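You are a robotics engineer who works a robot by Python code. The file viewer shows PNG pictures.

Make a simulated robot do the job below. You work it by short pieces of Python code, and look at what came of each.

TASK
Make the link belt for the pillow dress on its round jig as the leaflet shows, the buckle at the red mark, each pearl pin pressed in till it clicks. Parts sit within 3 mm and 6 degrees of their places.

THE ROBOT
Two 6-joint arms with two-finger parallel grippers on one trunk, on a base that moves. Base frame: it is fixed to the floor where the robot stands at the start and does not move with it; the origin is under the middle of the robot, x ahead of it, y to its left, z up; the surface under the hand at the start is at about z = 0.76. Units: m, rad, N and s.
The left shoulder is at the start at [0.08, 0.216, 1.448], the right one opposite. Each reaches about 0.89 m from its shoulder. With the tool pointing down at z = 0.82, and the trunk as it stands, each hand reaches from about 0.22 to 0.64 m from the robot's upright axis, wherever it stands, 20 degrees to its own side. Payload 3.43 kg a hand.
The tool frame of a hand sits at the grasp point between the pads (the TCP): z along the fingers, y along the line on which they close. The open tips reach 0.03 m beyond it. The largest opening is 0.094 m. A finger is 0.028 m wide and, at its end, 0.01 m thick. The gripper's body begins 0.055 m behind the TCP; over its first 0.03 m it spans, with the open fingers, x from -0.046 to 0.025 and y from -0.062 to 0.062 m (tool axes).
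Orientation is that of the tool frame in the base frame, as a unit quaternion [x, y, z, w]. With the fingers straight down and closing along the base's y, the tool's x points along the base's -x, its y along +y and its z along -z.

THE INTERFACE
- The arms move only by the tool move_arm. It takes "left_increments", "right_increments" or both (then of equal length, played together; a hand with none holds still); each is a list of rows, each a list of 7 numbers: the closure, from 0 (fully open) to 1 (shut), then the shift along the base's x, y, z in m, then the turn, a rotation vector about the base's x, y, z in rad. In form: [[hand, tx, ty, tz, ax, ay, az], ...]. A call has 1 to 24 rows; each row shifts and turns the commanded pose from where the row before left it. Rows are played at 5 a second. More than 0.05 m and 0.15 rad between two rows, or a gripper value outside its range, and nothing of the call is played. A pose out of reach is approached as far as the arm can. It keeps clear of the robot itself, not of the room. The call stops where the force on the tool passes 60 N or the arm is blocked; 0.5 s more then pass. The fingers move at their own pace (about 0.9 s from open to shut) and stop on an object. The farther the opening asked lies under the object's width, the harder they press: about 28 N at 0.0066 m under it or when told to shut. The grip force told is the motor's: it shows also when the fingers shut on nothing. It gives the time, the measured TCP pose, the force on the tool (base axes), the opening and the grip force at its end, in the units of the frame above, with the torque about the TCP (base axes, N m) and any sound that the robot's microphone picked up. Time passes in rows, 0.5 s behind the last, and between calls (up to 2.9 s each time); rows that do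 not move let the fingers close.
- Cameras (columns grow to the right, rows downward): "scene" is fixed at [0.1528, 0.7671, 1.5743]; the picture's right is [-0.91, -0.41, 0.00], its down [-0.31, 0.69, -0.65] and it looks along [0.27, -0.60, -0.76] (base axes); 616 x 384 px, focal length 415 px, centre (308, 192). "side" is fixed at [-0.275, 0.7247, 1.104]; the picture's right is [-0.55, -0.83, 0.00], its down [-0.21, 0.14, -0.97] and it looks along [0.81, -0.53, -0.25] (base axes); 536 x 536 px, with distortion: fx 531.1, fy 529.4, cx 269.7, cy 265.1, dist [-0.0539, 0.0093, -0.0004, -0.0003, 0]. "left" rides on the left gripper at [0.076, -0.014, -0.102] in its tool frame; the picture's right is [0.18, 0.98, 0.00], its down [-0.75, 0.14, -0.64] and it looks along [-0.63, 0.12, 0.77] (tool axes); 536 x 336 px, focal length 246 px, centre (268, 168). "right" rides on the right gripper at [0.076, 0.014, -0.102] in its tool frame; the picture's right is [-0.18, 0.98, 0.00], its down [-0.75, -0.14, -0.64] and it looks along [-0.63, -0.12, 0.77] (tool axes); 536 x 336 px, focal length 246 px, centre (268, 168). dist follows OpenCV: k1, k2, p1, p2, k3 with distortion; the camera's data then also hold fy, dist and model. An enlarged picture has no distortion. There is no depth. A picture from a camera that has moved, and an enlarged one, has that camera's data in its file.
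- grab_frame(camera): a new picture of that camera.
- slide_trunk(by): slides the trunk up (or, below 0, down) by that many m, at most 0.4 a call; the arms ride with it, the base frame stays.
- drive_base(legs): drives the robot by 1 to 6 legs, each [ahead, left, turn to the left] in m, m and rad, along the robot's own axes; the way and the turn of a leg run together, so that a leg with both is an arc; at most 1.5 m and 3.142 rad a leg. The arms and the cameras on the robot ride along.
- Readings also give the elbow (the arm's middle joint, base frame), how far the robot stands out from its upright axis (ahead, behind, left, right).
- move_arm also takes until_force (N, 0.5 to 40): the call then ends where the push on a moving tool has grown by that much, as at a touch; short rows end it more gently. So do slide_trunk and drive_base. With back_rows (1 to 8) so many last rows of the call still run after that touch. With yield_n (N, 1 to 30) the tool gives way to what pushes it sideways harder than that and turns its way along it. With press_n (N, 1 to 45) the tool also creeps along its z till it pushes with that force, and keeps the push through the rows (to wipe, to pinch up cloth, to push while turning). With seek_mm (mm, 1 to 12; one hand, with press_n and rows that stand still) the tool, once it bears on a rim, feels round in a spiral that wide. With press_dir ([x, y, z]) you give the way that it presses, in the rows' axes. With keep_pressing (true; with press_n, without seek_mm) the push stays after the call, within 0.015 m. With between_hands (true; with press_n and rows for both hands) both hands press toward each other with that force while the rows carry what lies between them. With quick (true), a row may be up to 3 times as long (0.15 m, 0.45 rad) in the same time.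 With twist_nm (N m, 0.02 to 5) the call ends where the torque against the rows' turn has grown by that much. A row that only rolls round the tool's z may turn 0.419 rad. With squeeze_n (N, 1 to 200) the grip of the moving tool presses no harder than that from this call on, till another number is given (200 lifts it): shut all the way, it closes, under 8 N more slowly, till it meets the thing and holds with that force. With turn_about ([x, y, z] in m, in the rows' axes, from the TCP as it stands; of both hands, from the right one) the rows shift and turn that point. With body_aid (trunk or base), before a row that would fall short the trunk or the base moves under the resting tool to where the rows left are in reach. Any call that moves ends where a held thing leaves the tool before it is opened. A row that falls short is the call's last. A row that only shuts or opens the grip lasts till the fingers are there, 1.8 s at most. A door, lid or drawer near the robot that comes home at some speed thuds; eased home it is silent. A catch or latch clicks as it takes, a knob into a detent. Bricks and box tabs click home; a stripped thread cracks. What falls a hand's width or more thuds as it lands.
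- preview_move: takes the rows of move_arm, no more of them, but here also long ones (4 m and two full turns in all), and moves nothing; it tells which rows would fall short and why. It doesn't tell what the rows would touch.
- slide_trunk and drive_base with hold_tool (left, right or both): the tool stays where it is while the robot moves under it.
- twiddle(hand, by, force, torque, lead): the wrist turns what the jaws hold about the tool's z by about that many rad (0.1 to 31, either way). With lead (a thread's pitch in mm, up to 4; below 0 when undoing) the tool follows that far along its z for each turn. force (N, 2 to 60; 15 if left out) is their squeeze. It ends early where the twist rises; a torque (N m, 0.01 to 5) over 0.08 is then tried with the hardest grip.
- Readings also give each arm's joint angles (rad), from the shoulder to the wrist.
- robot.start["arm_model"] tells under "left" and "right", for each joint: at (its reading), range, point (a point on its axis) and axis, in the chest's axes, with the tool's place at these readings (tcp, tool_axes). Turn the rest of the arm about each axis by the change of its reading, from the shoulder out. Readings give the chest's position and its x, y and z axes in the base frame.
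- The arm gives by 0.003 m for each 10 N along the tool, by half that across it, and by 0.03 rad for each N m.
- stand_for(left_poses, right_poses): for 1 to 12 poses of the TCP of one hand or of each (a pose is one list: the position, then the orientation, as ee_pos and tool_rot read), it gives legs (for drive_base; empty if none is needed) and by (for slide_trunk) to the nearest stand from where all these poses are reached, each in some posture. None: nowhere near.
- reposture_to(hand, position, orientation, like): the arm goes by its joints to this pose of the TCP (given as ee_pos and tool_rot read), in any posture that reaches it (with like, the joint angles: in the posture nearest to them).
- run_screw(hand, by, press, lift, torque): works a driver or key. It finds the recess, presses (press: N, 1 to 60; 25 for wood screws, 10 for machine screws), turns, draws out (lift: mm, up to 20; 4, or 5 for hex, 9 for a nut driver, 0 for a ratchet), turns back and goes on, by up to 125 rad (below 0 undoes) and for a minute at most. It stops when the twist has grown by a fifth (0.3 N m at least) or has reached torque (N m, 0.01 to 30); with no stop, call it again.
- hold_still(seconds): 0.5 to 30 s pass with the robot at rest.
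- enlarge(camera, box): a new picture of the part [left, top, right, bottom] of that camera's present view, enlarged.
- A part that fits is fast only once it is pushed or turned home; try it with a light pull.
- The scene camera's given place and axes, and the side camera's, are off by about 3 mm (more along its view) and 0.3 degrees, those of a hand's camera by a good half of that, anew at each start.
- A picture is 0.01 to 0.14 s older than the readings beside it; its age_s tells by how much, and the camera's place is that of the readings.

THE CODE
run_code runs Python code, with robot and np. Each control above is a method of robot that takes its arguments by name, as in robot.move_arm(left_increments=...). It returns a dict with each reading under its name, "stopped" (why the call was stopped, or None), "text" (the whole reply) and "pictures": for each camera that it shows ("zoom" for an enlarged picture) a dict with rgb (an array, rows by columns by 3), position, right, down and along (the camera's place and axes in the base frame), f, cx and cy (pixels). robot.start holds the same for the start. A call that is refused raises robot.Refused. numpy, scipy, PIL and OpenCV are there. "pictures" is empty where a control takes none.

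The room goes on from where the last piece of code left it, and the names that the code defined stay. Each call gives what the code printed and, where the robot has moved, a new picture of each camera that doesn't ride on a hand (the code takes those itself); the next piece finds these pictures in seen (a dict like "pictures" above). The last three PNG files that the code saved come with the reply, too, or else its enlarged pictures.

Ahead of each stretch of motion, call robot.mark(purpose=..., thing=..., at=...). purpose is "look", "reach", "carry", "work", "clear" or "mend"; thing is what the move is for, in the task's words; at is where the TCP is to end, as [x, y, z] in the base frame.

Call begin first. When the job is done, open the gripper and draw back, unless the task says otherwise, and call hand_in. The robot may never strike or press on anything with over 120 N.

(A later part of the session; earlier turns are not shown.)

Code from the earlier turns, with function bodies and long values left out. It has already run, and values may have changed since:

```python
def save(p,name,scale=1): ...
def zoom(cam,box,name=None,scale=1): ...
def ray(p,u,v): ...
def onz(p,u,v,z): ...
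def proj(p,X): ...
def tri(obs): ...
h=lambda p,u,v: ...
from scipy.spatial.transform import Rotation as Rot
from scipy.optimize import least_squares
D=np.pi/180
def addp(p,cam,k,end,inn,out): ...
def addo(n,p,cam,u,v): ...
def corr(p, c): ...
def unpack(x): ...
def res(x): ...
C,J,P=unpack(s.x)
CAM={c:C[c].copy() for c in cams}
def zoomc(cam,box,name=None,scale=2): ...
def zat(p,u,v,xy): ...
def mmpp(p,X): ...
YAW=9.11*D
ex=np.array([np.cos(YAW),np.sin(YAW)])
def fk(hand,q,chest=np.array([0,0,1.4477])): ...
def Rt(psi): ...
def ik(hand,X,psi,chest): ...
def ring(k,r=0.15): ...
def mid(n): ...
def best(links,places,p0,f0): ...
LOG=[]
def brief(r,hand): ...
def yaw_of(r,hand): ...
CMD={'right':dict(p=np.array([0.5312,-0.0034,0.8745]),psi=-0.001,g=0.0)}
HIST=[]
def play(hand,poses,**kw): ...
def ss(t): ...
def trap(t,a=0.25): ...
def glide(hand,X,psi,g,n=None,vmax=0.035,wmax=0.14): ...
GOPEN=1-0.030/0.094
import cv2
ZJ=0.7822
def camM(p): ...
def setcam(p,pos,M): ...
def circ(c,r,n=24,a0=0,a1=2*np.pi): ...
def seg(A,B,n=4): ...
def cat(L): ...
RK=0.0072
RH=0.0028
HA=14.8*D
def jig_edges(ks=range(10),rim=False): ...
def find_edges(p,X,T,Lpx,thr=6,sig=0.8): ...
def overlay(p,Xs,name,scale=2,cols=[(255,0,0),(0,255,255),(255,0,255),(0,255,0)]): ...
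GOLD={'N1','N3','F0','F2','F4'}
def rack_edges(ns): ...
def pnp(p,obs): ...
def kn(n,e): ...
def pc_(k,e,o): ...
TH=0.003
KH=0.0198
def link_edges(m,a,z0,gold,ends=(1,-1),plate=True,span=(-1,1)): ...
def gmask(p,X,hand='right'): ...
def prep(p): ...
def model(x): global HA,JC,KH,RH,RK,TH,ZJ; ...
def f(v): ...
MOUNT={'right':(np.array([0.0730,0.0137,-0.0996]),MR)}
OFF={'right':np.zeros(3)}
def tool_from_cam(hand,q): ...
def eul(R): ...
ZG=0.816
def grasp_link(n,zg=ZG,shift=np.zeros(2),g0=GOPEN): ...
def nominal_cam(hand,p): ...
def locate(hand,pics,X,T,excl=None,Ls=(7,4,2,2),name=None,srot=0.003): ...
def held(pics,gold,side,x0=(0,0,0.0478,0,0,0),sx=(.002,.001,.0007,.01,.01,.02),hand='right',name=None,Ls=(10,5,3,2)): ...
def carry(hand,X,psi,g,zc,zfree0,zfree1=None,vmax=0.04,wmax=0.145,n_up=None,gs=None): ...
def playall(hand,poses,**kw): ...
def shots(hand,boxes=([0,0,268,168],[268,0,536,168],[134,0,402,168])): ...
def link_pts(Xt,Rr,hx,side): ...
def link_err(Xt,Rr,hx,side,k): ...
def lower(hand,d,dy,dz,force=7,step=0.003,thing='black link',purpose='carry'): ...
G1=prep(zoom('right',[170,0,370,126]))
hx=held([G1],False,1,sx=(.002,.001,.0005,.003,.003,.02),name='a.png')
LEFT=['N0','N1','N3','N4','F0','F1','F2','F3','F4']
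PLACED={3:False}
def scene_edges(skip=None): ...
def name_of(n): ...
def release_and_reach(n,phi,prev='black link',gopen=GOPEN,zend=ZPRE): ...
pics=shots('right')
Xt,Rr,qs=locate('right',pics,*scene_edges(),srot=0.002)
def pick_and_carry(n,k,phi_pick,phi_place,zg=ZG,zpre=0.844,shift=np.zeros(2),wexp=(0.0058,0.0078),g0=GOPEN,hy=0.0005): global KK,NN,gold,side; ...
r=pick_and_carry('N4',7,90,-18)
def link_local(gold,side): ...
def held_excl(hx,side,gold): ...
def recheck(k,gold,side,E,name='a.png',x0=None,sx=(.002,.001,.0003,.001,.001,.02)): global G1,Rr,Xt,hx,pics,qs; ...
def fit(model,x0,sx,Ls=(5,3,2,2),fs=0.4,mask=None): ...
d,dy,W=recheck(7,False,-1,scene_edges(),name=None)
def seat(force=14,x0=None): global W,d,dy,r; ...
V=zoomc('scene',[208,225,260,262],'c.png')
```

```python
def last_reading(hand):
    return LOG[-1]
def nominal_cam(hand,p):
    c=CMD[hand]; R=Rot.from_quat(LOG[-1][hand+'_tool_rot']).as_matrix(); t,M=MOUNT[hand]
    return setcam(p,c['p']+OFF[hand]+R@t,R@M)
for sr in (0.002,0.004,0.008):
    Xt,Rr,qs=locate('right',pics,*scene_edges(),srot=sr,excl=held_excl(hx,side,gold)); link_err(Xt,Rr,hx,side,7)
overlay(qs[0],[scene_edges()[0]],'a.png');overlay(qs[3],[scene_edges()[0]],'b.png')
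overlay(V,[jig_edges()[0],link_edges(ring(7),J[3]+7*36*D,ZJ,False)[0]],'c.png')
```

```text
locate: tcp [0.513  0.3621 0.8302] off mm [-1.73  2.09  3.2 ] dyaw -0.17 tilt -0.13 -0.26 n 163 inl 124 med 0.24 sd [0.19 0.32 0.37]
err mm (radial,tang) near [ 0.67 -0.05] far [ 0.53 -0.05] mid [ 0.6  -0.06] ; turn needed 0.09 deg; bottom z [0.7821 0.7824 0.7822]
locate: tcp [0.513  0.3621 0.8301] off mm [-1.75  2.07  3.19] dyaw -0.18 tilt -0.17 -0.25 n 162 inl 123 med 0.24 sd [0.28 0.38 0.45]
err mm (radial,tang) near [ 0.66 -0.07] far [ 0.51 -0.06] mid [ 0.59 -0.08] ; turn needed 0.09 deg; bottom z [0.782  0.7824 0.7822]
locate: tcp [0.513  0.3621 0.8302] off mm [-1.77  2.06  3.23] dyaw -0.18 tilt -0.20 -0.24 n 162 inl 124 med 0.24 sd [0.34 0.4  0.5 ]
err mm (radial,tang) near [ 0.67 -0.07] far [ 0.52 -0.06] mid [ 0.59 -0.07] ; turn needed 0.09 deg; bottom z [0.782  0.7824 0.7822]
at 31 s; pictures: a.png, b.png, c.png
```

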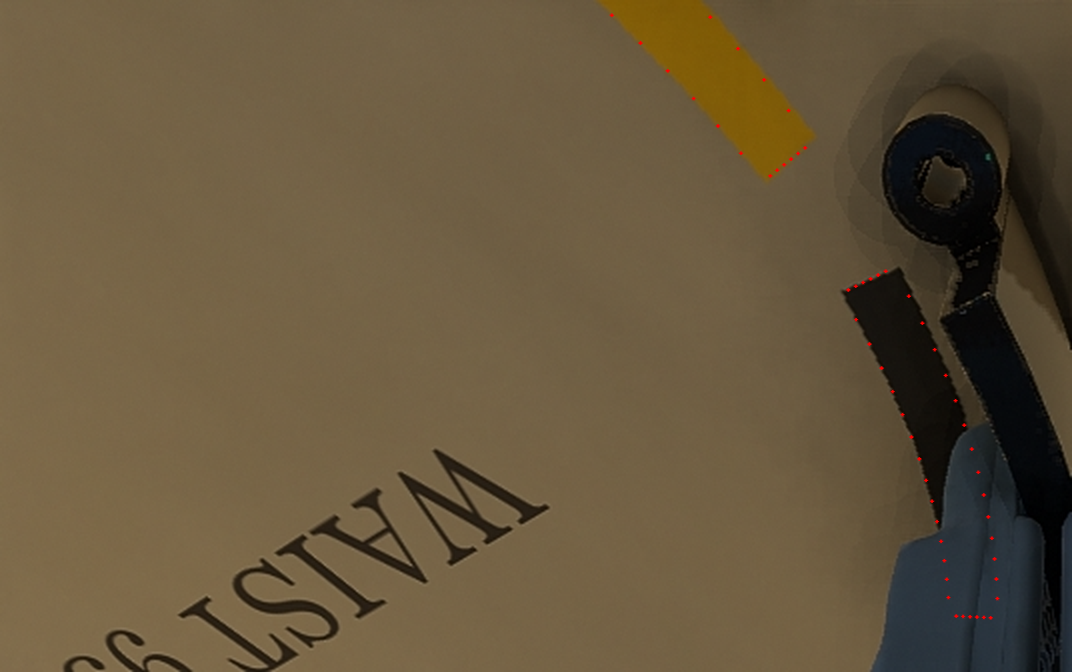

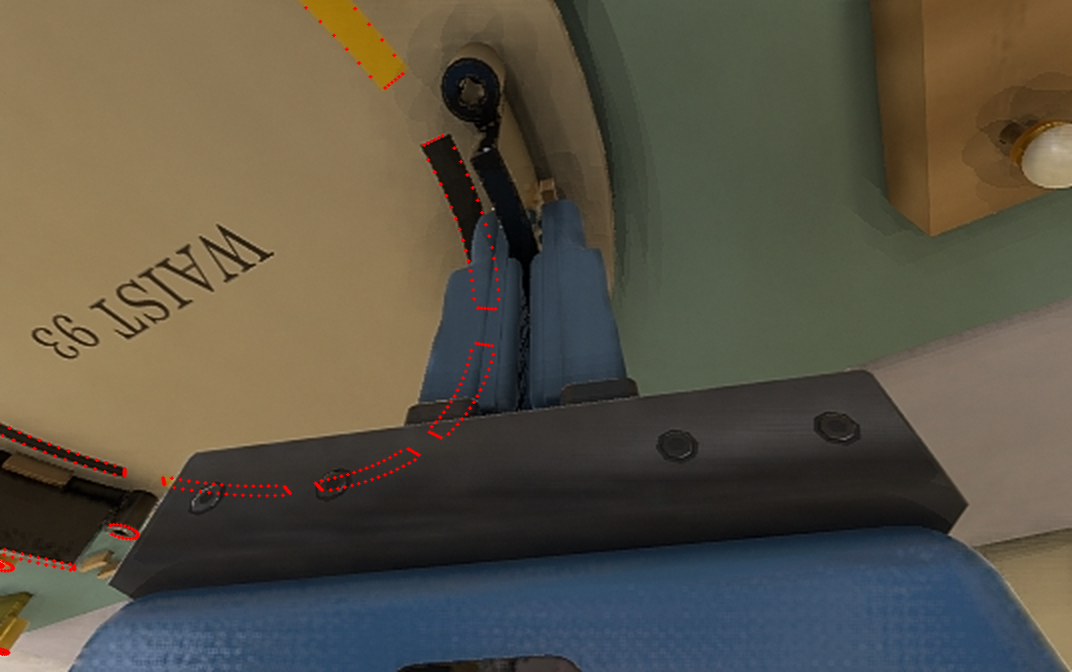

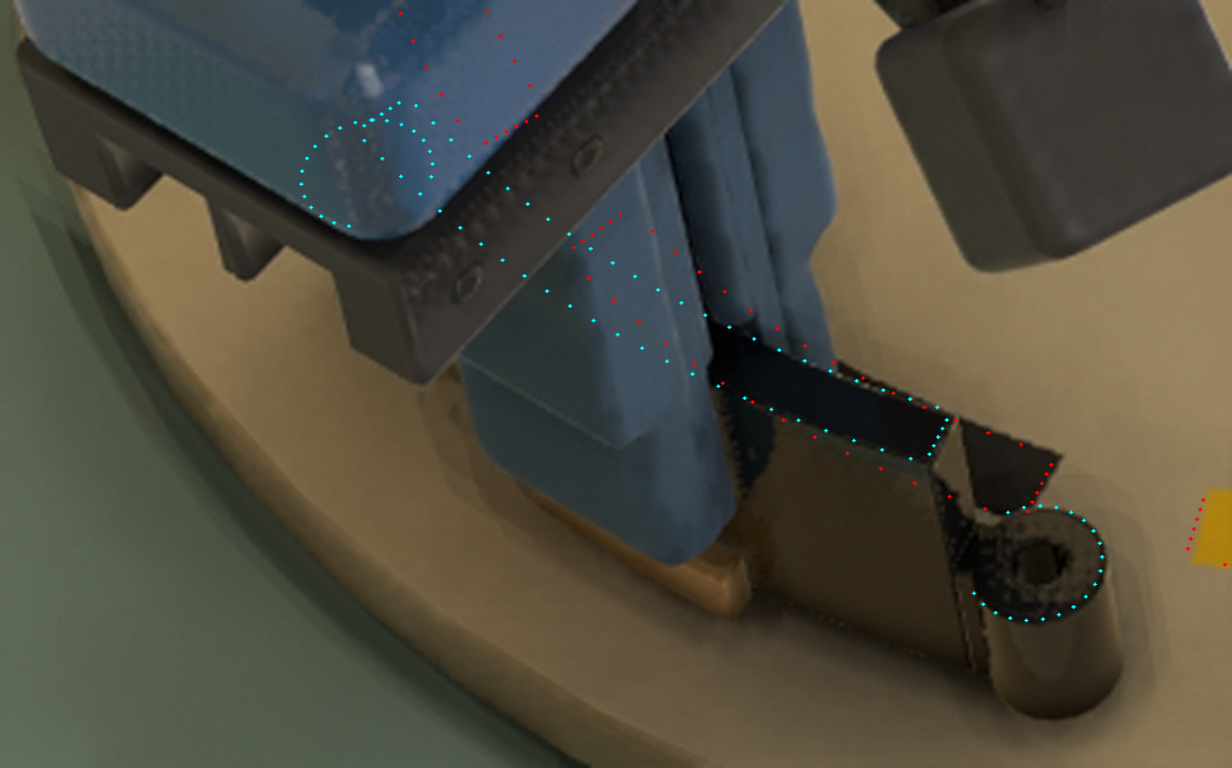

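```python
def recheck(k,gold,side,E,name='a.png',x0=None,sx=(.002,.001,.0004,.002,.002,.01)):
    global pics,G1,Xt,Rr,qs,hx
    pics=shots('right'); G1=prep(zoom('right',[170,0,370,126]))
    hx=held([G1],gold,side,x0=(0,-0.0002-0.0003*side,0.0478,0,0,0) if x0 is None else x0,sx=sx,name=name)
    Xt,Rr,qs=locate('right',pics,*E,srot=0.003,excl=held_excl(hx,side,gold))
    return link_err(Xt,Rr,hx,side,k)
OFFRACK=np.array([-0.0017,0.0001,0.0017])
def next_link(n,k,phi_pick,phi_place,zg=ZG,zpre=0.844,shift=np.zeros(2),wexp=(0.0058,0.0078),gopen=GOPEN,hy=0.0003,offring=None,go=True):
    global side,gold,KK,NN
    c=CMD['right']; prev=name_of(NN); PLACED[KK]=gold
    robot.mark(purpose='clear',thing=prev,at=list(map(float,c['p']+[0,0,0.03])))
    play('right',[(c['p'].copy(),c['psi'],gopen)])
    side=1 if phi_pick<0 else -1; gold=n in GOLD; KK=k; NN=n
    OFF['right']=OFFRACK.copy()
    tgt=np.r_[mid(n)+shift+0.0003*ex,zg]-OFF['right']
    poses=carry('right',tgt,YAW+phi_pick*D,gopen,0.872,0.858,0.855)
    poses+=[(tgt,YAW+phi_pick*D,1.0)]
    robot.mark(purpose='reach',thing=name_of(n),at=list(map(float,tgt)))
    r=playall('right',poses)
    assert wexp[0]<r['right_gripper_width']<wexp[1] and not r['stopped'] and np.linalg.norm(r['right_wrist_force'])<8
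    LEFT.remove(n)
    if go: return bring(k,phi_place,zg,zpre,hy,offring)
def bring(k,phi_place,zg=ZG,zpre=0.844,hy=0.0003,offring=None):
    dzg=zg-ZG; a=J[3]+k*36*D; er=np.array([np.cos(a),np.sin(a)])
    if offring is None: offring=np.array([-0.0018,0.0003+0.003*(ring(k)[1]-0.05),0.0017])
    OFF['right']=np.array(offring)
    tgt=np.r_[ring(k)-er*hy,zpre+dzg]-OFF['right']
    robot.mark(purpose='carry',thing=name_of(NN),at=[*map(float,tgt[:2]),0.83+dzg])
    r=playall('right',carry('right',tgt,YAW+phi_place*D,1.0,0.881+dzg,0.864+dzg,(0.876 if gold else 0.868)+dzg))
    print(r['right_joint angles'],r['chest axes']); return r
r=next_link('F3',5,-90,90)
d,dy,W=recheck(KK,gold,side,scene_edges()); overlay(qs[3],[scene_edges()[0]],'b.png')
```

```text
t=31.6 pos [0.5136, 0.3601, 0.8273] yaw -8.95 tilt -0.10 -0.24 F [0.1, -0.1, -0.9] T [-0.01, 0.0, -0.03] w 0.0294 gf 0.1 chest [-0.0025, 0.1861, 1.3349] stop=None {'left_mean force': [-0.14, 0.04, 0.02], 'right_mean force': [-0.1, 0.04, 1.15], "right joints allow a turn about the tool's z of": [2.094, -3.84]}
   read-cmd mm [-1.1409  0.0945  0.3521]
t=36.8 pos [0.6203, -0.1628, 0.8162] yaw -80.92 tilt 0.17 0.15 F [0.3, 0.3, 0.1] T [-0.01, 0.0, -0.01] w 0.0294 gf 0.1 chest [-0.0024, 0.186, 1.3349] stop=None {"right joints allow a turn about the tool's z of": [1.745, -4.014]}
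   read-cmd mm [ 2.2831 -0.9279  1.9   ]
t=37.6 pos [0.6179, -0.1622, 0.8165] yaw -80.92 tilt 0.17 0.15 F [0.2, 0.2, 0.1] T [0.03, -0.01, -0.01] w 0.0069 gf 27.8 chest [-0.0025, 0.1861, 1.3349] stop=None {'left_mean force': [-0.4, 0.09, -0.08], 'right_mean force': [-0.17, -0.09, 0.26], "right joints allow a turn about the tool's z of": [1.745, -4.014]}
   read-cmd mm [-0.1169 -0.3279  2.2   ]
t=41.4 pos [0.6294, 0.0364, 0.8817] yaw 8.95 tilt -0.01 -0.11 F [-0.3, 0.9, -0.7] T [-0.01, 0.01, 0.01] w 0.0068 gf 28.3 chest [-0.0023, 0.1859, 1.3349] stop=None {"right joints allow a turn about the tool's z of": [2.967, -2.793]}
   read-cmd mm [ 0.4707 -0.6572  0.7   ]
t=44.9 pos [0.6395, 0.2356, 0.8434] yaw 98.92 tilt -0.41 -0.05 F [0.8, 0.8, -0.8] T [-0.01, -0.01, -0.03] w 0.0068 gf 28.2 chest [-0.0023, 0.1862, 1.3349] stop=None {"right joints allow a turn about the tool's z of": [4.189, -1.571]}
   read-cmd mm [-0.3418 -0.3864  1.1   ]
[-0.286, 0.719, 0.0, 0.846, -0.003, -1.559, -1.286] [[0.988, 0.1547, -0.0003], [-0.1547, 0.988, -0.0001], [0.0003, 0.0001, 1.0]]
held: mm [-0.17 -0.68 48.45] deg [-0.05 -0.05  0.07] n 76 inl 62 med 0.19 sd [0.04 0.09 0.23] [0.1  0.11 0.13]
locate: tcp [0.6386 0.235  0.843 ] off mm [-1.21 -0.96  0.66] dyaw -0.38 tilt -0.34 -0.02 n 200 inl 165 med 0.26 sd [0.2  0.52 0.17]
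err mm (radial,tang) near [ 0.58 -1.71] far [ 1.27 -1.71] mid [ 0.93 -1.76] ; turn needed 0.43 deg; bottom z [0.7945 0.7945 0.7945]
at 45 s; pictures: scene, side, a.png, b.png
```

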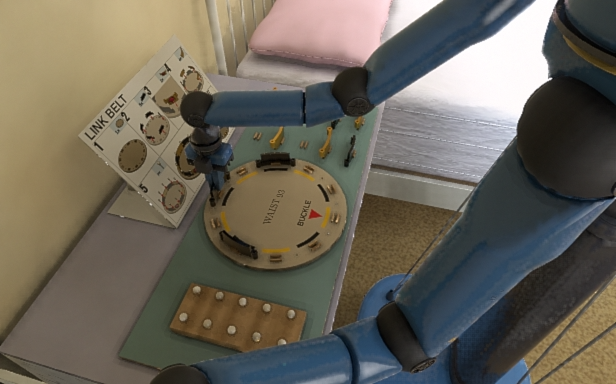

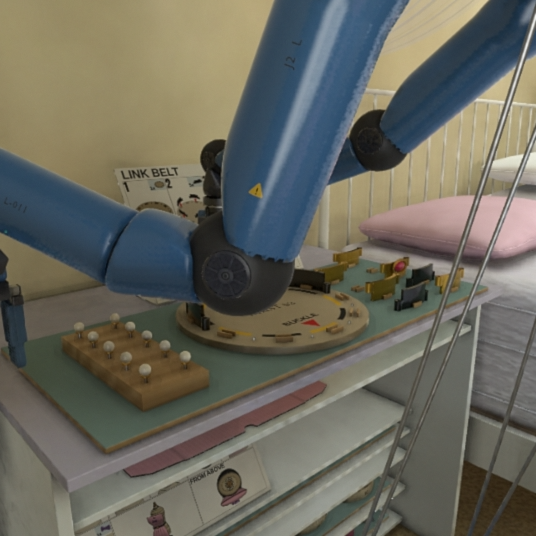

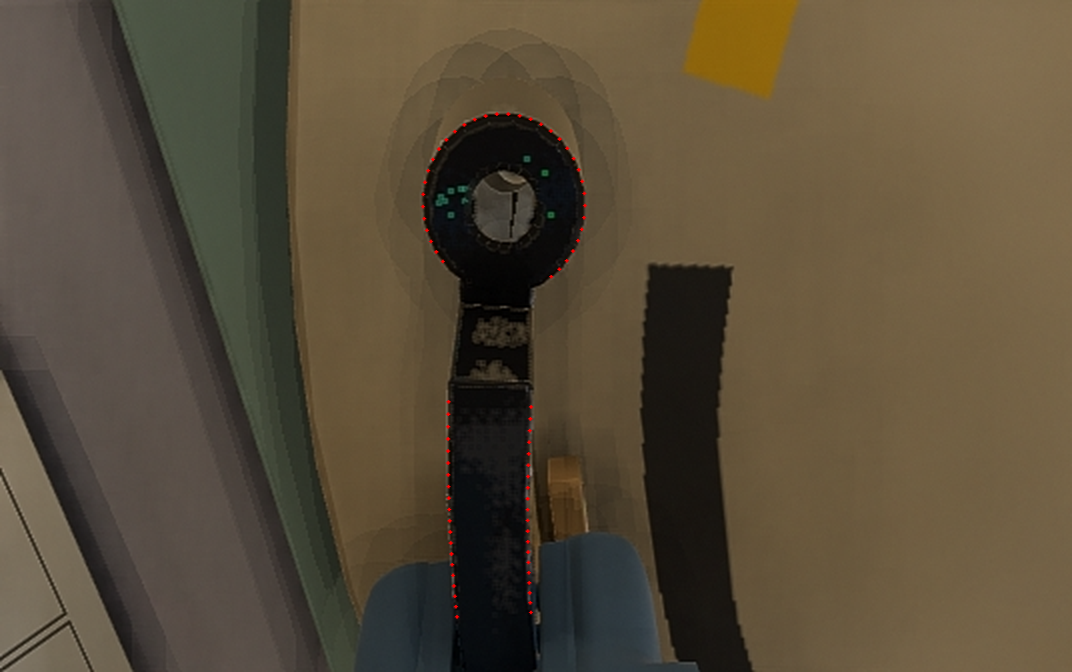

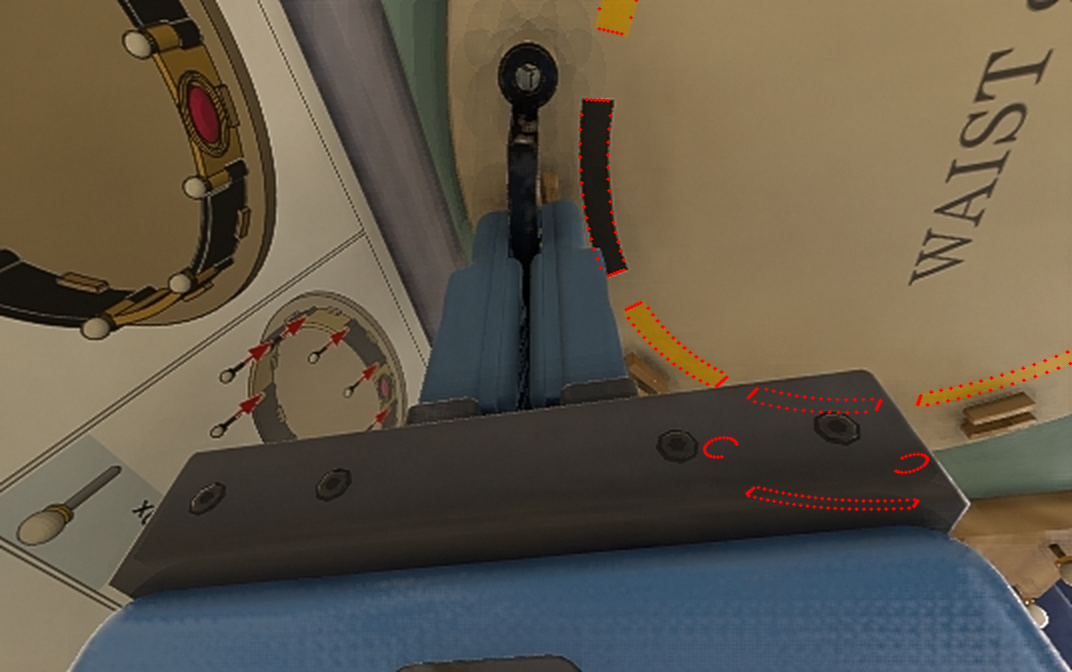

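```python
def lower(hand,d,dy,dz,force=7,step=0.003,thing='black link',purpose='carry'):
    c=CMD[hand]; p0=c['p'].copy(); n=int(np.ceil(dz/step))+1
    w=np.array([0.35]+[1]*(n-2)+[0.5]); zs=np.cumsum(w)/w.sum()
    robot.mark(purpose=purpose,thing=thing,at=list(map(float,p0+np.r_[d,-dz])))
    return play(hand,[(p0+np.r_[d,-dz*a],c['psi']+dy,c['g']) for a in zs],until_force=force)
seat()
V=zoomc('scene',[190,165,250,215],'c.png')
```

```text
t=47.0 pos [0.6387, 0.2378, 0.837] yaw 99.49 tilt -0.41 -0.05 F [0.7, -0.6, 1.9] T [0.01, -0.05, 0.02] w 0.0068 gf 27.9 chest [-0.0027, 0.1862, 1.3348] stop=stopped in row 6 (right hand): the force on the tool changed by as much as was asked; the commanded pose now lies on the row's line, as far along as the tool got {"right joints allow a turn about the tool's z of": [4.189, -1.571], 'stopped in row 6 (right hand)': "the force on the tool changed by as much as was asked; the commanded pose now lies on the row's line, as far along as the tool got"}
   read-cmd mm [0.0507 0.2178 7.867 ]
    stopped in row 6 (right hand): the force on the tool changed by as much as was asked; the commanded pose now lies on the row's line, as far along as the tool got
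[-0.29, 0.731, 0.0, 0.806, -0.005, -1.532, -1.29] [[0.9879, 0.1548, 0.0001], [-0.1548, 0.9879, -0.0001], [-0.0001, 0.0001, 1.0]]
held: mm [-0.15 -0.82 48.45] deg [-0.01 -0.04  0.25] n 76 inl 61 med 0.29 sd [0.05 0.12 0.24] [0.1  0.11 0.17]
locate: tcp [0.639  0.2376 0.8373] off mm [0.35 0.02 1.35] dyaw -0.29 tilt -0.35 0.02 n 192 inl 146 med 0.31 sd [0.21 0.5  0.16]
err mm (radial,tang) near [1.81 0.75] far [1.95 0.74] mid [1.88 0.74] ; turn needed 0.09 deg; bottom z [0.7889 0.7889 0.7889]
at 47 s; pictures: scene, side, a.png, c.png
```

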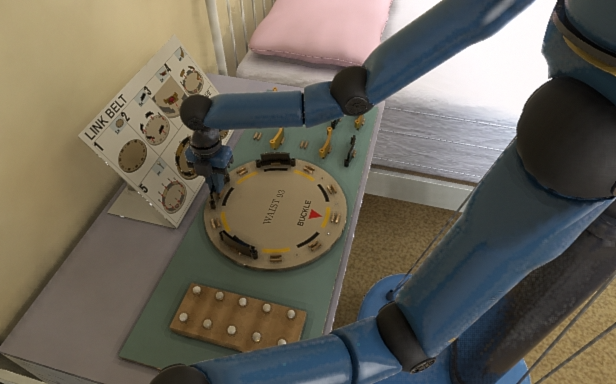

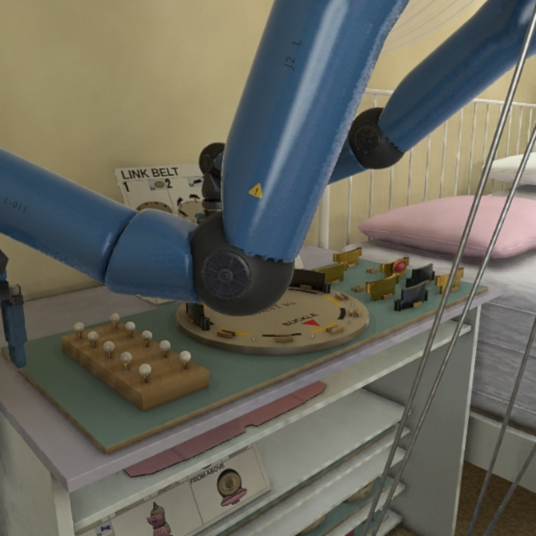

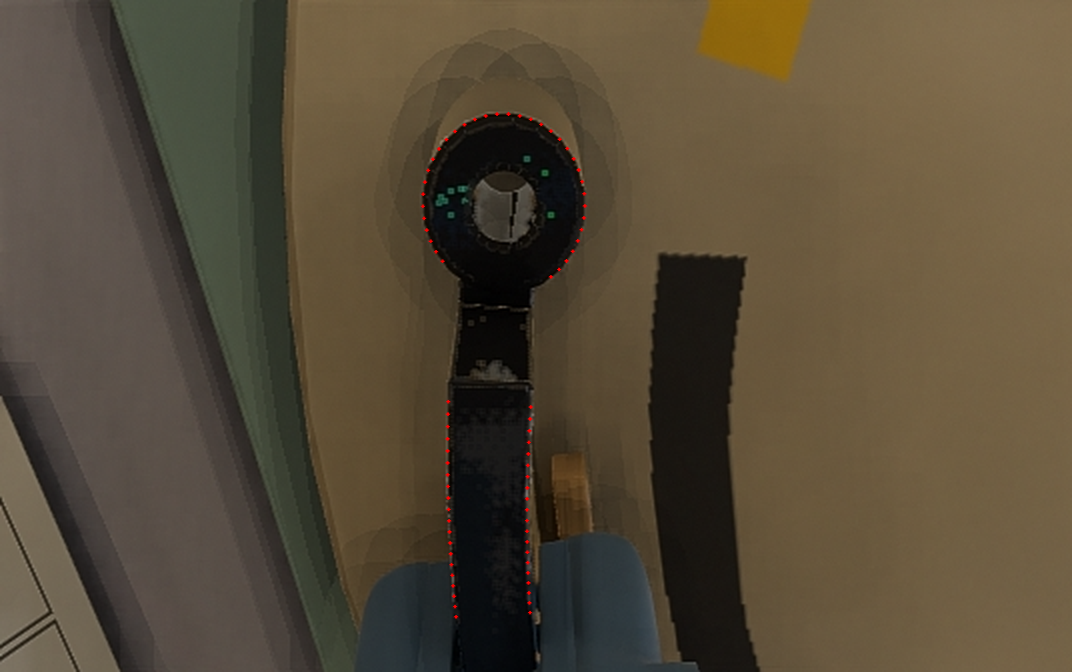

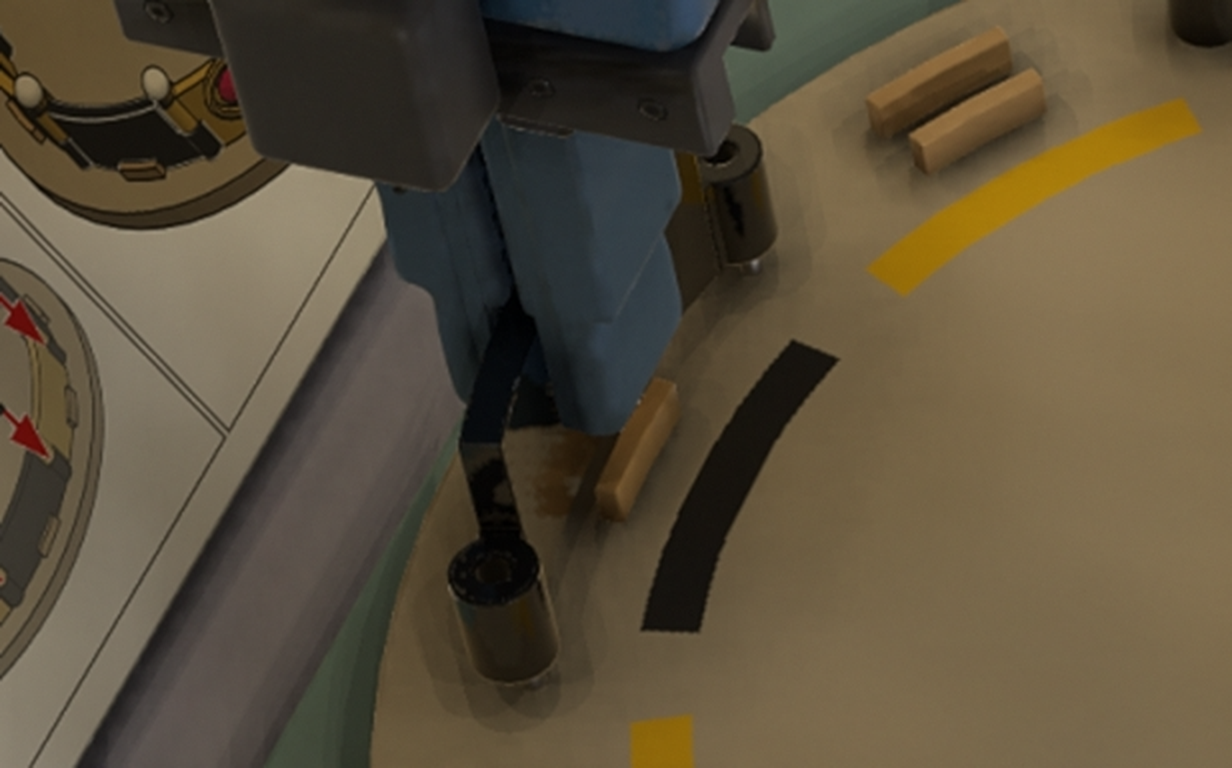

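```python
hd=np.arctan2(0.1547,0.988); Rb=Rot.from_euler('z',hd).as_matrix(); CH=np.array([-0.0024,0.1862,1.3351])
prev=None
for h_ in HIST:
    r_=h_['r']; q=np.array(r_['right_joint angles']); p=h_['p'].copy()
    X,R,_=fk('right',q,np.zeros(3)); Xw=Rb@X+CH
    if r_['stopped']: p[2]=r_['right_ee_pos'][2]-0.0012
    qi,e,_=ik('right',Rb.T@(p-CH),h_['psi']-hd,np.zeros(3))
    print('%.1f'%r_['clock'],'fk-cmd',np.round((Xw-p)*1000,1),'rd-cmd',np.round((np.array(r_['right_ee_pos'])-p)*1000,1),'q-qi mrad',np.round((q-qi)[[0,1,3,4,5,6]]*1000,0),'dq',None if prev is None else np.round((qi-prev)[[0,1,3,5,6]]*1000),'uf' if h_['kw'] else '')
    prev=qi
```

```text
9.5 fk-cmd [-1.3 -1.1 -0.3] rd-cmd [-1.3 -0.6 -0.1] q-qi mrad [ 2.  0. -1. -2. -6. -1.] dq None 
11.3 fk-cmd [ 0.2 -1.   1.1] rd-cmd [-0.6 -0.   0.2] q-qi mrad [ 3. -0.  4.  0. -1. -5.] dq [   0.  -12. -103.  115.   -0.] 
15.9 fk-cmd [-1.2 -0.4 -0.9] rd-cmd [-1.1 -0.2 -0.4] q-qi mrad [-2. -4.  3. -5.  1.  2.] dq [ -243.   131.   -93.   -38. -1642.] 
17.4 fk-cmd [-0.8 -0.5  1.7] rd-cmd [1.1 0.1 1.2] q-qi mrad [-0. -2.  8. -3. -7.  3.] dq [ -1.  -2. -23.  25.  -1.] uf
18.8 fk-cmd [-0.6 -0.4  1.2] rd-cmd [-0.3  0.1  2.3] q-qi mrad [-1. -4.  9. -3. -2.  3.] dq [  0.  -5. -13.  18.  -0.] uf
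19.5 fk-cmd [ 0.  -0.2  1.5] rd-cmd [-0.3  0.   1.8] q-qi mrad [-1. -2.  7. -3. -2.  3.] dq [0. 0. 0. 0. 0.] 
22.7 fk-cmd [-0.1 -0.5  1.6] rd-cmd [0.3 0.4 1.2] q-qi mrad [ 2.  1.  3.  2. -7.  1.] dq [  194.   301.  -404.   103. -1449.] 
24.5 fk-cmd [-0.5 -0.9  1.8] rd-cmd [-0.7  0.1  1.8] q-qi mrad [ 2. -2.  9.  2. -9.  1.] dq [  -1.   10. -139.  129.    1.] 
29.2 fk-cmd [-0.2 -0.6  2. ] rd-cmd [-1.7 -0.1  0.7] q-qi mrad [-0. -2.  9. -2. -8.  2.] dq [-734.  -16.  115. -100. 2619.] 
30.9 fk-cmd [-0.3  0.3  3. ] rd-cmd [0.8 0.8 3.5] q-qi mrad [ -2.   1.   9.  -3. -11.   3.] dq [  1.  -0. -47.  48.  -2.] uf
31.6 fk-cmd [-0.8 -0.9  0.8] rd-cmd [-1.1  0.1  0.4] q-qi mrad [-1. -3.  9. -3. -7.  3.] dq [0. 0. 0. 0. 0.] 
36.8 fk-cmd [ 0.7 -2.2  1.8] rd-cmd [ 2.3 -0.9  1.9] q-qi mrad [ 5.  8. -7.  2. -6. -4.] dq [1028.  -79.   94.  -15.  229.] 
37.6 fk-cmd [ 0.4 -1.   1.4] rd-cmd [-0.1 -0.3  2.2] q-qi mrad [ 3.  6. -5.  2. -6. -3.] dq [0. 0. 0. 0. 0.] 
41.4 fk-cmd [-0.  -1.3  1.9] rd-cmd [ 0.5 -0.7  0.7] q-qi mrad [ 2.  1.  4. -2. -7.  1.] dq [ -381.   -13.   231.  -218. -1190.] 
44.9 fk-cmd [-0.6 -1.2  1. ] rd-cmd [-0.3 -0.4  1.1] q-qi mrad [  0. -12.  25.  -3.  -7.   2.] dq [ -342.   231.  -527.   295. -1228.] 
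47.0 fk-cmd [ 1.1 -0.4  1.9] rd-cmd [0.1 0.2 1.2] q-qi mrad [-0. -3. 11. -5. -3.  2.] dq [ -3.   3. -26.  23.  -4.] uf
at 47 s; pictures: none, as the robot has not moved
```

```python
def nudge(hand,d,dy,dz,thing,purpose='carry',n=2,force=None):
    c=CMD[hand]; p0=c['p'].copy()
    robot.mark(purpose=purpose,thing=thing,at=list(map(float,p0+np.r_[d,-dz])))
    kw={} if force is None else dict(until_force=force)
    return play(hand,[(p0+np.r_[d*min(1,1.5*(i+1)/n),-dz*(i+1)/n],c['psi']+dy,c['g']) for i in range(n)],**kw)
OFF['right']=Xt-CMD['right']['p']
r=nudge('right',d,0,0,'black link',purpose='mend'); print(r['right_joint angles'])
d,dy,W=recheck(KK,gold,side,scene_edges())
V=zoomc('scene',[190,165,250,215],'c.png')
```

```text
t=47.7 pos [0.6379, 0.2354, 0.835] yaw 99.49 tilt -0.50 -0.12 F [2.8, 1.7, -0.6] T [0.05, -0.08, -0.01] w 0.0068 gf 27.6 chest [-0.0012, 0.188, 1.3359] stop=None {"right joints allow a turn about the tool's z of": [4.189, -1.571]}
   read-cmd mm [ 0.9897 -1.1583 -1.    ]
[-0.288, 0.716, 0.0, 0.831, -0.005, -1.539, -1.29]
held: mm [-0.14 -0.84 48.44] deg [-0.   -0.03  0.26] n 76 inl 61 med 0.30 sd [0.05 0.11 0.24] [0.1  0.11 0.15]
locate: tcp [0.6373 0.2362 0.836 ] off mm [ 0.35 -0.39 -0.03] dyaw -0.37 tilt -0.42 -0.12 n 185 inl 149 med 0.27 sd [0.2  0.49 0.16]
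err mm (radial,tang) near [-0.16 -0.52] far [ 0.14 -0.52] mid [-0.01 -0.54] ; turn needed 0.18 deg; bottom z [0.7876 0.7874 0.7875]
at 48 s; pictures: scene, side, a.png, c.png
```

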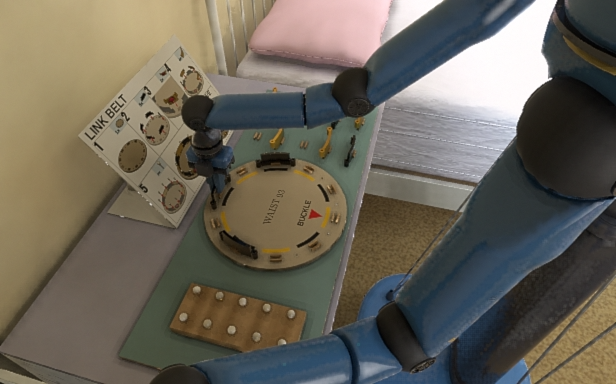

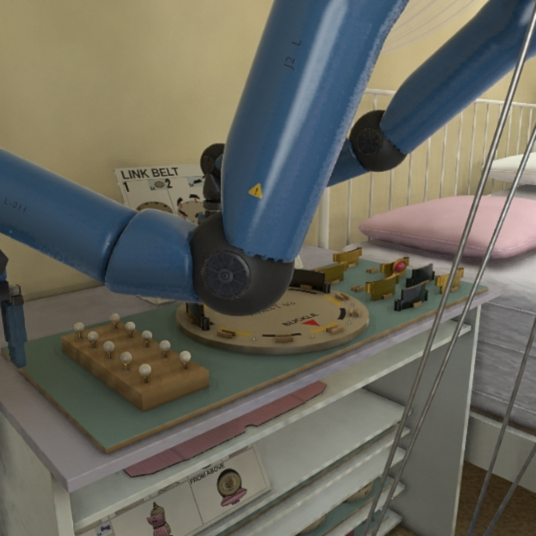

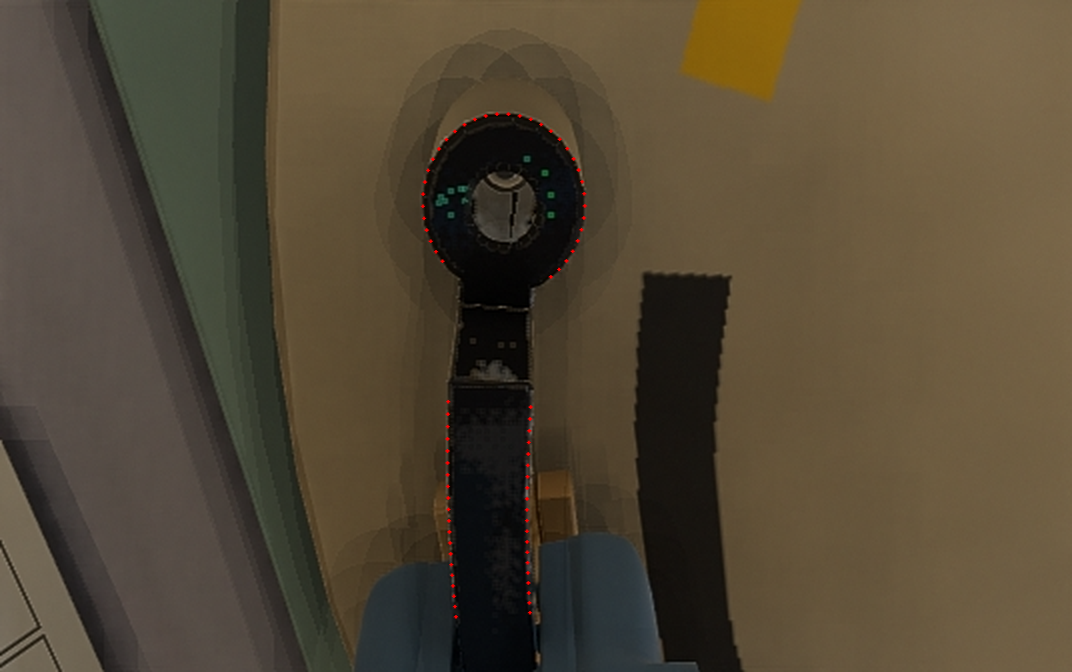

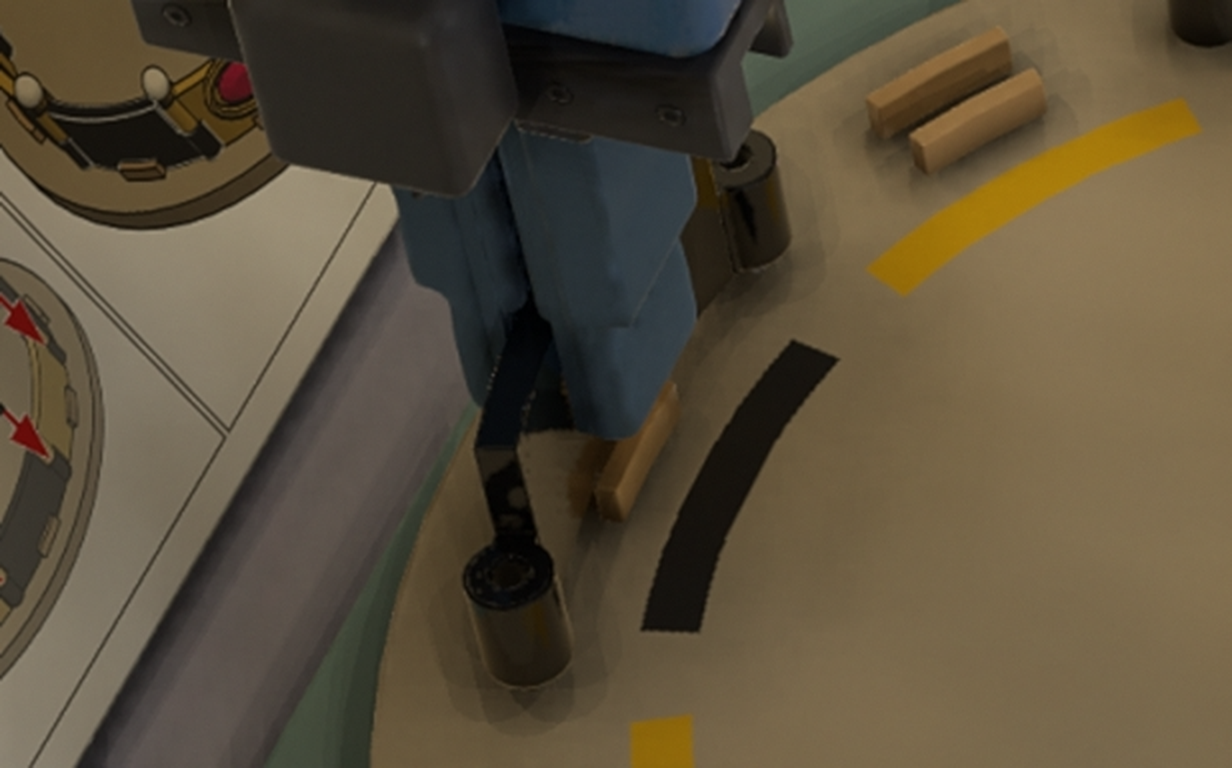

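```python
RB=0.0004
def link_err(Xt,Rr,hx,side,k):
    W=link_pts(Xt,Rr,hx,side); tg=np.array([ring(k-0.5*side),ring(k+0.5*side),ring(k)])
    a=J[3]+k*36*D; er=np.array([np.cos(a),np.sin(a)]); et=np.array([-er[1],er[0]])
    e=W[:,:2]-tg-RB*er
    v=W[0,:2]-W[1,:2]; u=tg[0]-tg[1]; dy=np.arctan2(v[0]*u[1]-v[1]*u[0],v@u)
    print('err mm (radial,tang) near %s far %s mid %s ; turn needed %.2f deg; bottom z %s'%(*[np.round([x@er*1000,x@et*1000],2) for x in e],dy/D,np.round(W[:,2],4)))
    return -e[2],dy,W
d,dy,W=link_err(Xt,Rr,hx,side,KK); W[:,2]+=0.0005; dy=0
seat()
V=zoomc('scene',[190,165,250,215],'c.png')
```

```text
err mm (radial,tang) near [-0.56 -0.52] far [-0.26 -0.52] mid [-0.41 -0.54] ; turn needed 0.18 deg; bottom z [0.7876 0.7874 0.7875]
t=48.9 pos [0.6374, 0.236, 0.8303] yaw 99.49 tilt -0.41 -0.05 F [2.5, 1.2, 1.2] T [-0.01, -0.07, -0.04] w 0.0068 gf 27.7 chest [-0.0025, 0.1855, 1.335] stop=None {"right joints allow a turn about the tool's z of": [4.189, -1.571]}
   read-cmd mm [ 0.1704 -1.1579  0.9888]
[-0.29, 0.726, 0.0, 0.791, -0.005, -1.511, -1.29] [[0.988, 0.1547, -0.0004], [-0.1547, 0.988, -0.0001], [0.0004, 0.0001, 1.0]]
held: mm [-0.17 -0.61 48.37] deg [-0.06 -0.05 -0.01] n 76 inl 61 med 0.23 sd [0.04 0.08 0.24] [0.1  0.11 0.12]
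locate: tcp [0.6373 0.2366 0.8296] off mm [ 0.02 -0.59  0.32] dyaw -0.40 tilt -0.34 -0.06 n 173 inl 137 med 0.26 sd [0.21 0.46 0.15]
err mm (radial,tang) near [-0.6  -0.06] far [-0.72 -0.06] mid [-0.66 -0.05] ; turn needed -0.07 deg; bottom z [0.7813 0.7812 0.7813]
at 49 s; pictures: scene, side, a.png, c.png
```

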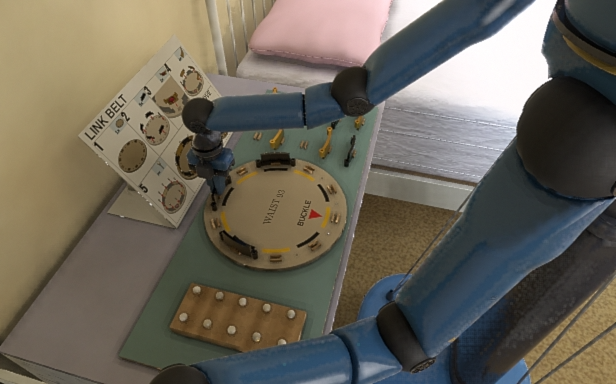

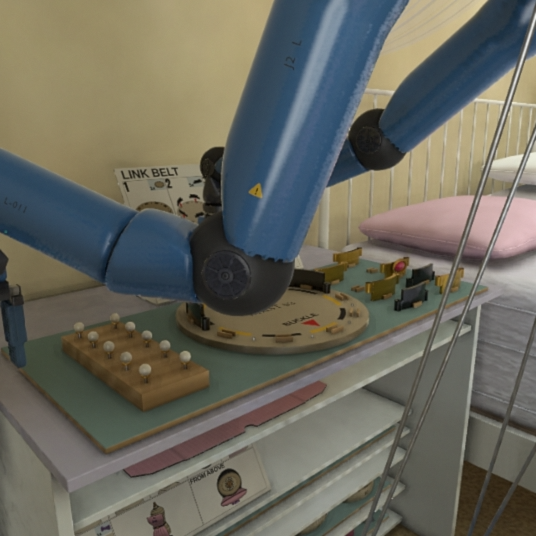

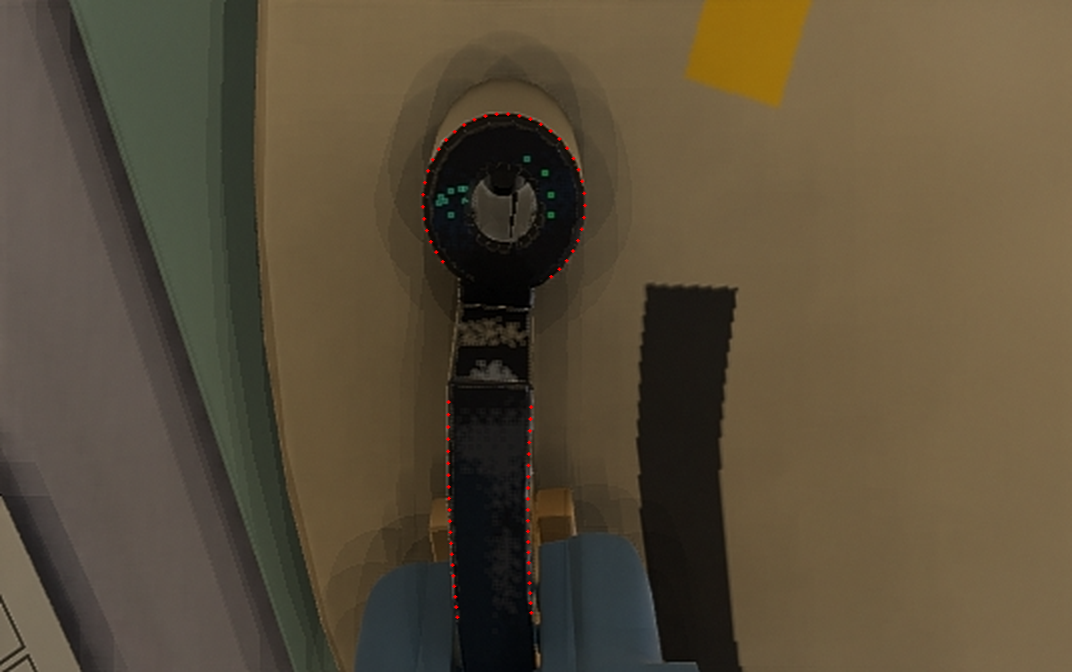

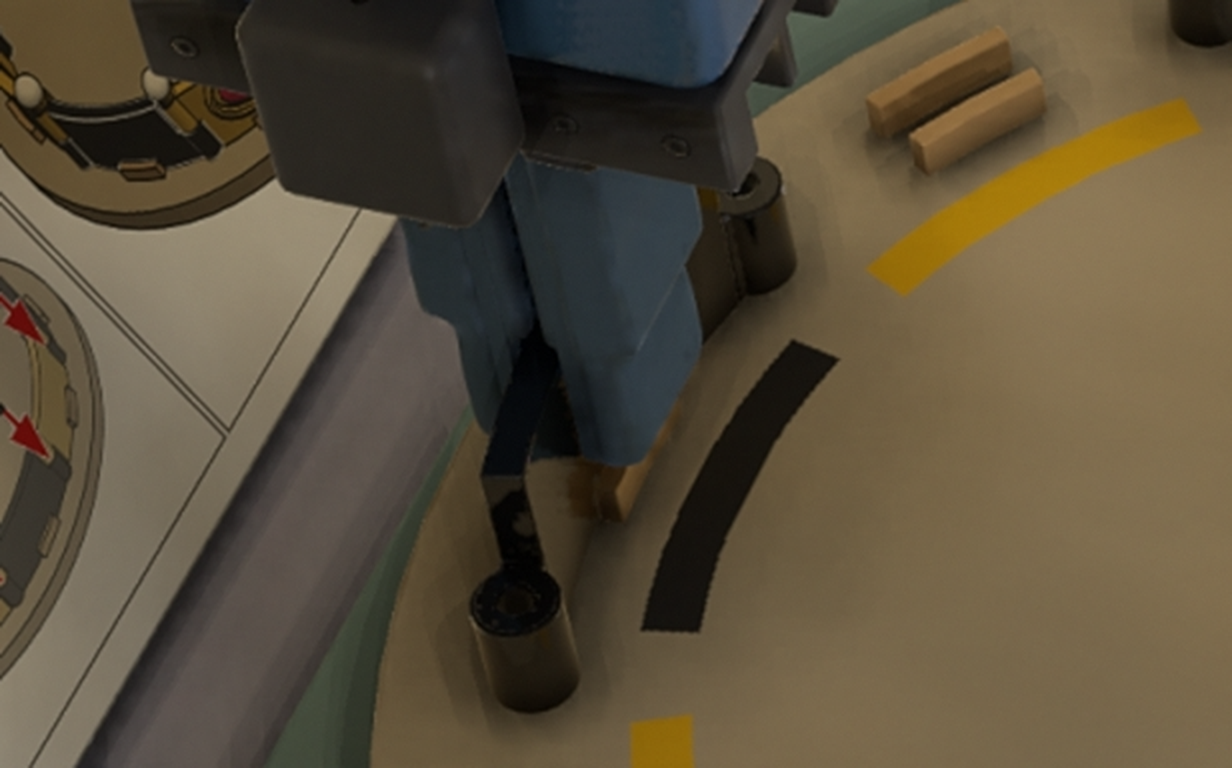

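```python
RB=0.0002
OFFRACK=np.array([-0.0016,0.0,0.0012])
def carry(hand,X,psi,g,zc,zfree0,zfree1=None,vmax=0.045,wmax=0.148,nmax=24):
    c=CMD[hand]; p0=c['p'].copy(); X=np.array(X,float); dist=np.linalg.norm((X-p0)[:2]); dpsi=psi-c['psi']
    nh=int(max(4,np.ceil(max(dist/vmax/0.75,abs(dpsi)/wmax/0.9))))
    poses=[]; h=zfree0-p0[2]
    if h>0.002:
        for a in ((0.2,0.6,1.0) if h>0.035 else (0.35,1.0) if h>0.012 else (1.0,)): poses.append((p0+[0,0,h*a],c['psi'],g))
    z0=max(zfree0,p0[2]); zf=X[2] if zfree1 is None else max(zfree1,X[2])
    for i in range(1,nh+1):
        t=i/nh; z=z0+(zc-z0)*min(1,i/2) if t<=0.5 else zc+(zf-zc)*float(ss((i-(nh-3))/3))
        poses.append((np.r_[p0[:2]+(X-p0)[:2]*trap(t),z],c['psi']+dpsi*float(trap(t,0.1)),g))
    h=zf-X[2]
    if h>0.001:
        for a in ((0.45,0.82,1.0) if h>0.025 else (0.65,1.0) if h>0.008 else (1.0,)): poses.append((X+[0,0,h*(1-a)],psi,g))
    return poses
r=next_link('F1',1,90,126,offring=[-0.0016,0.0,0.001])
d,dy,W=recheck(KK,gold,side,scene_edges()); overlay(qs[3],[scene_edges()[0]],'b.png')
```

```text
t=49.6 pos [0.6371, 0.2361, 0.8288] yaw 99.49 tilt 0.15 -0.17 F [1.0, -0.6, -1.1] T [0.0, -0.01, 0.0] w 0.0297 gf 0.1 chest [-0.0028, 0.1855, 1.335] stop=None {'left_mean force': [-0.4, -0.07, 0.14], 'right_mean force': [1.5, 0.25, 0.69], "right joints allow a turn about the tool's z of": [4.189, -1.571]}
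   read-cmd mm [-0.1296 -1.0579 -0.5112]
t=54.4 pos [0.479, -0.1843, 0.8145] yaw 98.92 tilt 0.09 0.07 F [-1.2, 0.4, 0.5] T [0.01, 0.01, -0.03] w 0.0070 gf 28.2 chest [-0.0028, 0.1853, 1.335] stop=None {"right joints allow a turn about the tool's z of": [5.061, -0.698]}
   read-cmd mm [-0.6828 -0.3617 -0.3   ]
t=56.1 pos [0.4702, -0.1547, 0.8796] yaw 104.79 tilt -0.09 -0.07 F [0.7, -0.7, -1.4] T [-0.05, 0.01, -0.01] w 0.0068 gf 28.3 chest [-0.0012, 0.1849, 1.3346] stop=None {'right hand out of reach, approached as far as the arm can': 'row 6 (row 6: joint 5 at its end (1 is at the shoulder); short by 0.04 m and 0.07 rad)', "right joints allow a turn about the tool's z of": [5.061, -0.698]}
   read-cmd mm [  84.083  -261.9105   36.6   ]
[0.527, 0.129, 0.0, 1.888, 0.0, -2.012, -2.201] [[0.988, 0.1546, -0.0005], [-0.1546, 0.988, 0.0005], [0.0005, -0.0004, 1.0]]
held: mm [-0.54  0.14 47.16] deg [-0.03  0.04 -0.03] n 76 inl 75 med 0.18 sd [0.05 0.08 0.23] [0.09 0.11 0.11]
locate: tcp [0.3839 0.1069 0.8482] off mm [-2.18 -0.29  5.19] dyaw -30.50 tilt 0.14 -0.34 n 74 inl 40 med 0.57 sd [0.32 0.36 0.56]
err mm (radial,tang) near [24.76 -3.28] far [-22.2   9.5] mid [ 0.27 -0.61] ; turn needed 30.44 deg; bottom z [0.8013 0.8007 0.801 ]
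at 56 s; pictures: scene, side, a.png, b.png
```

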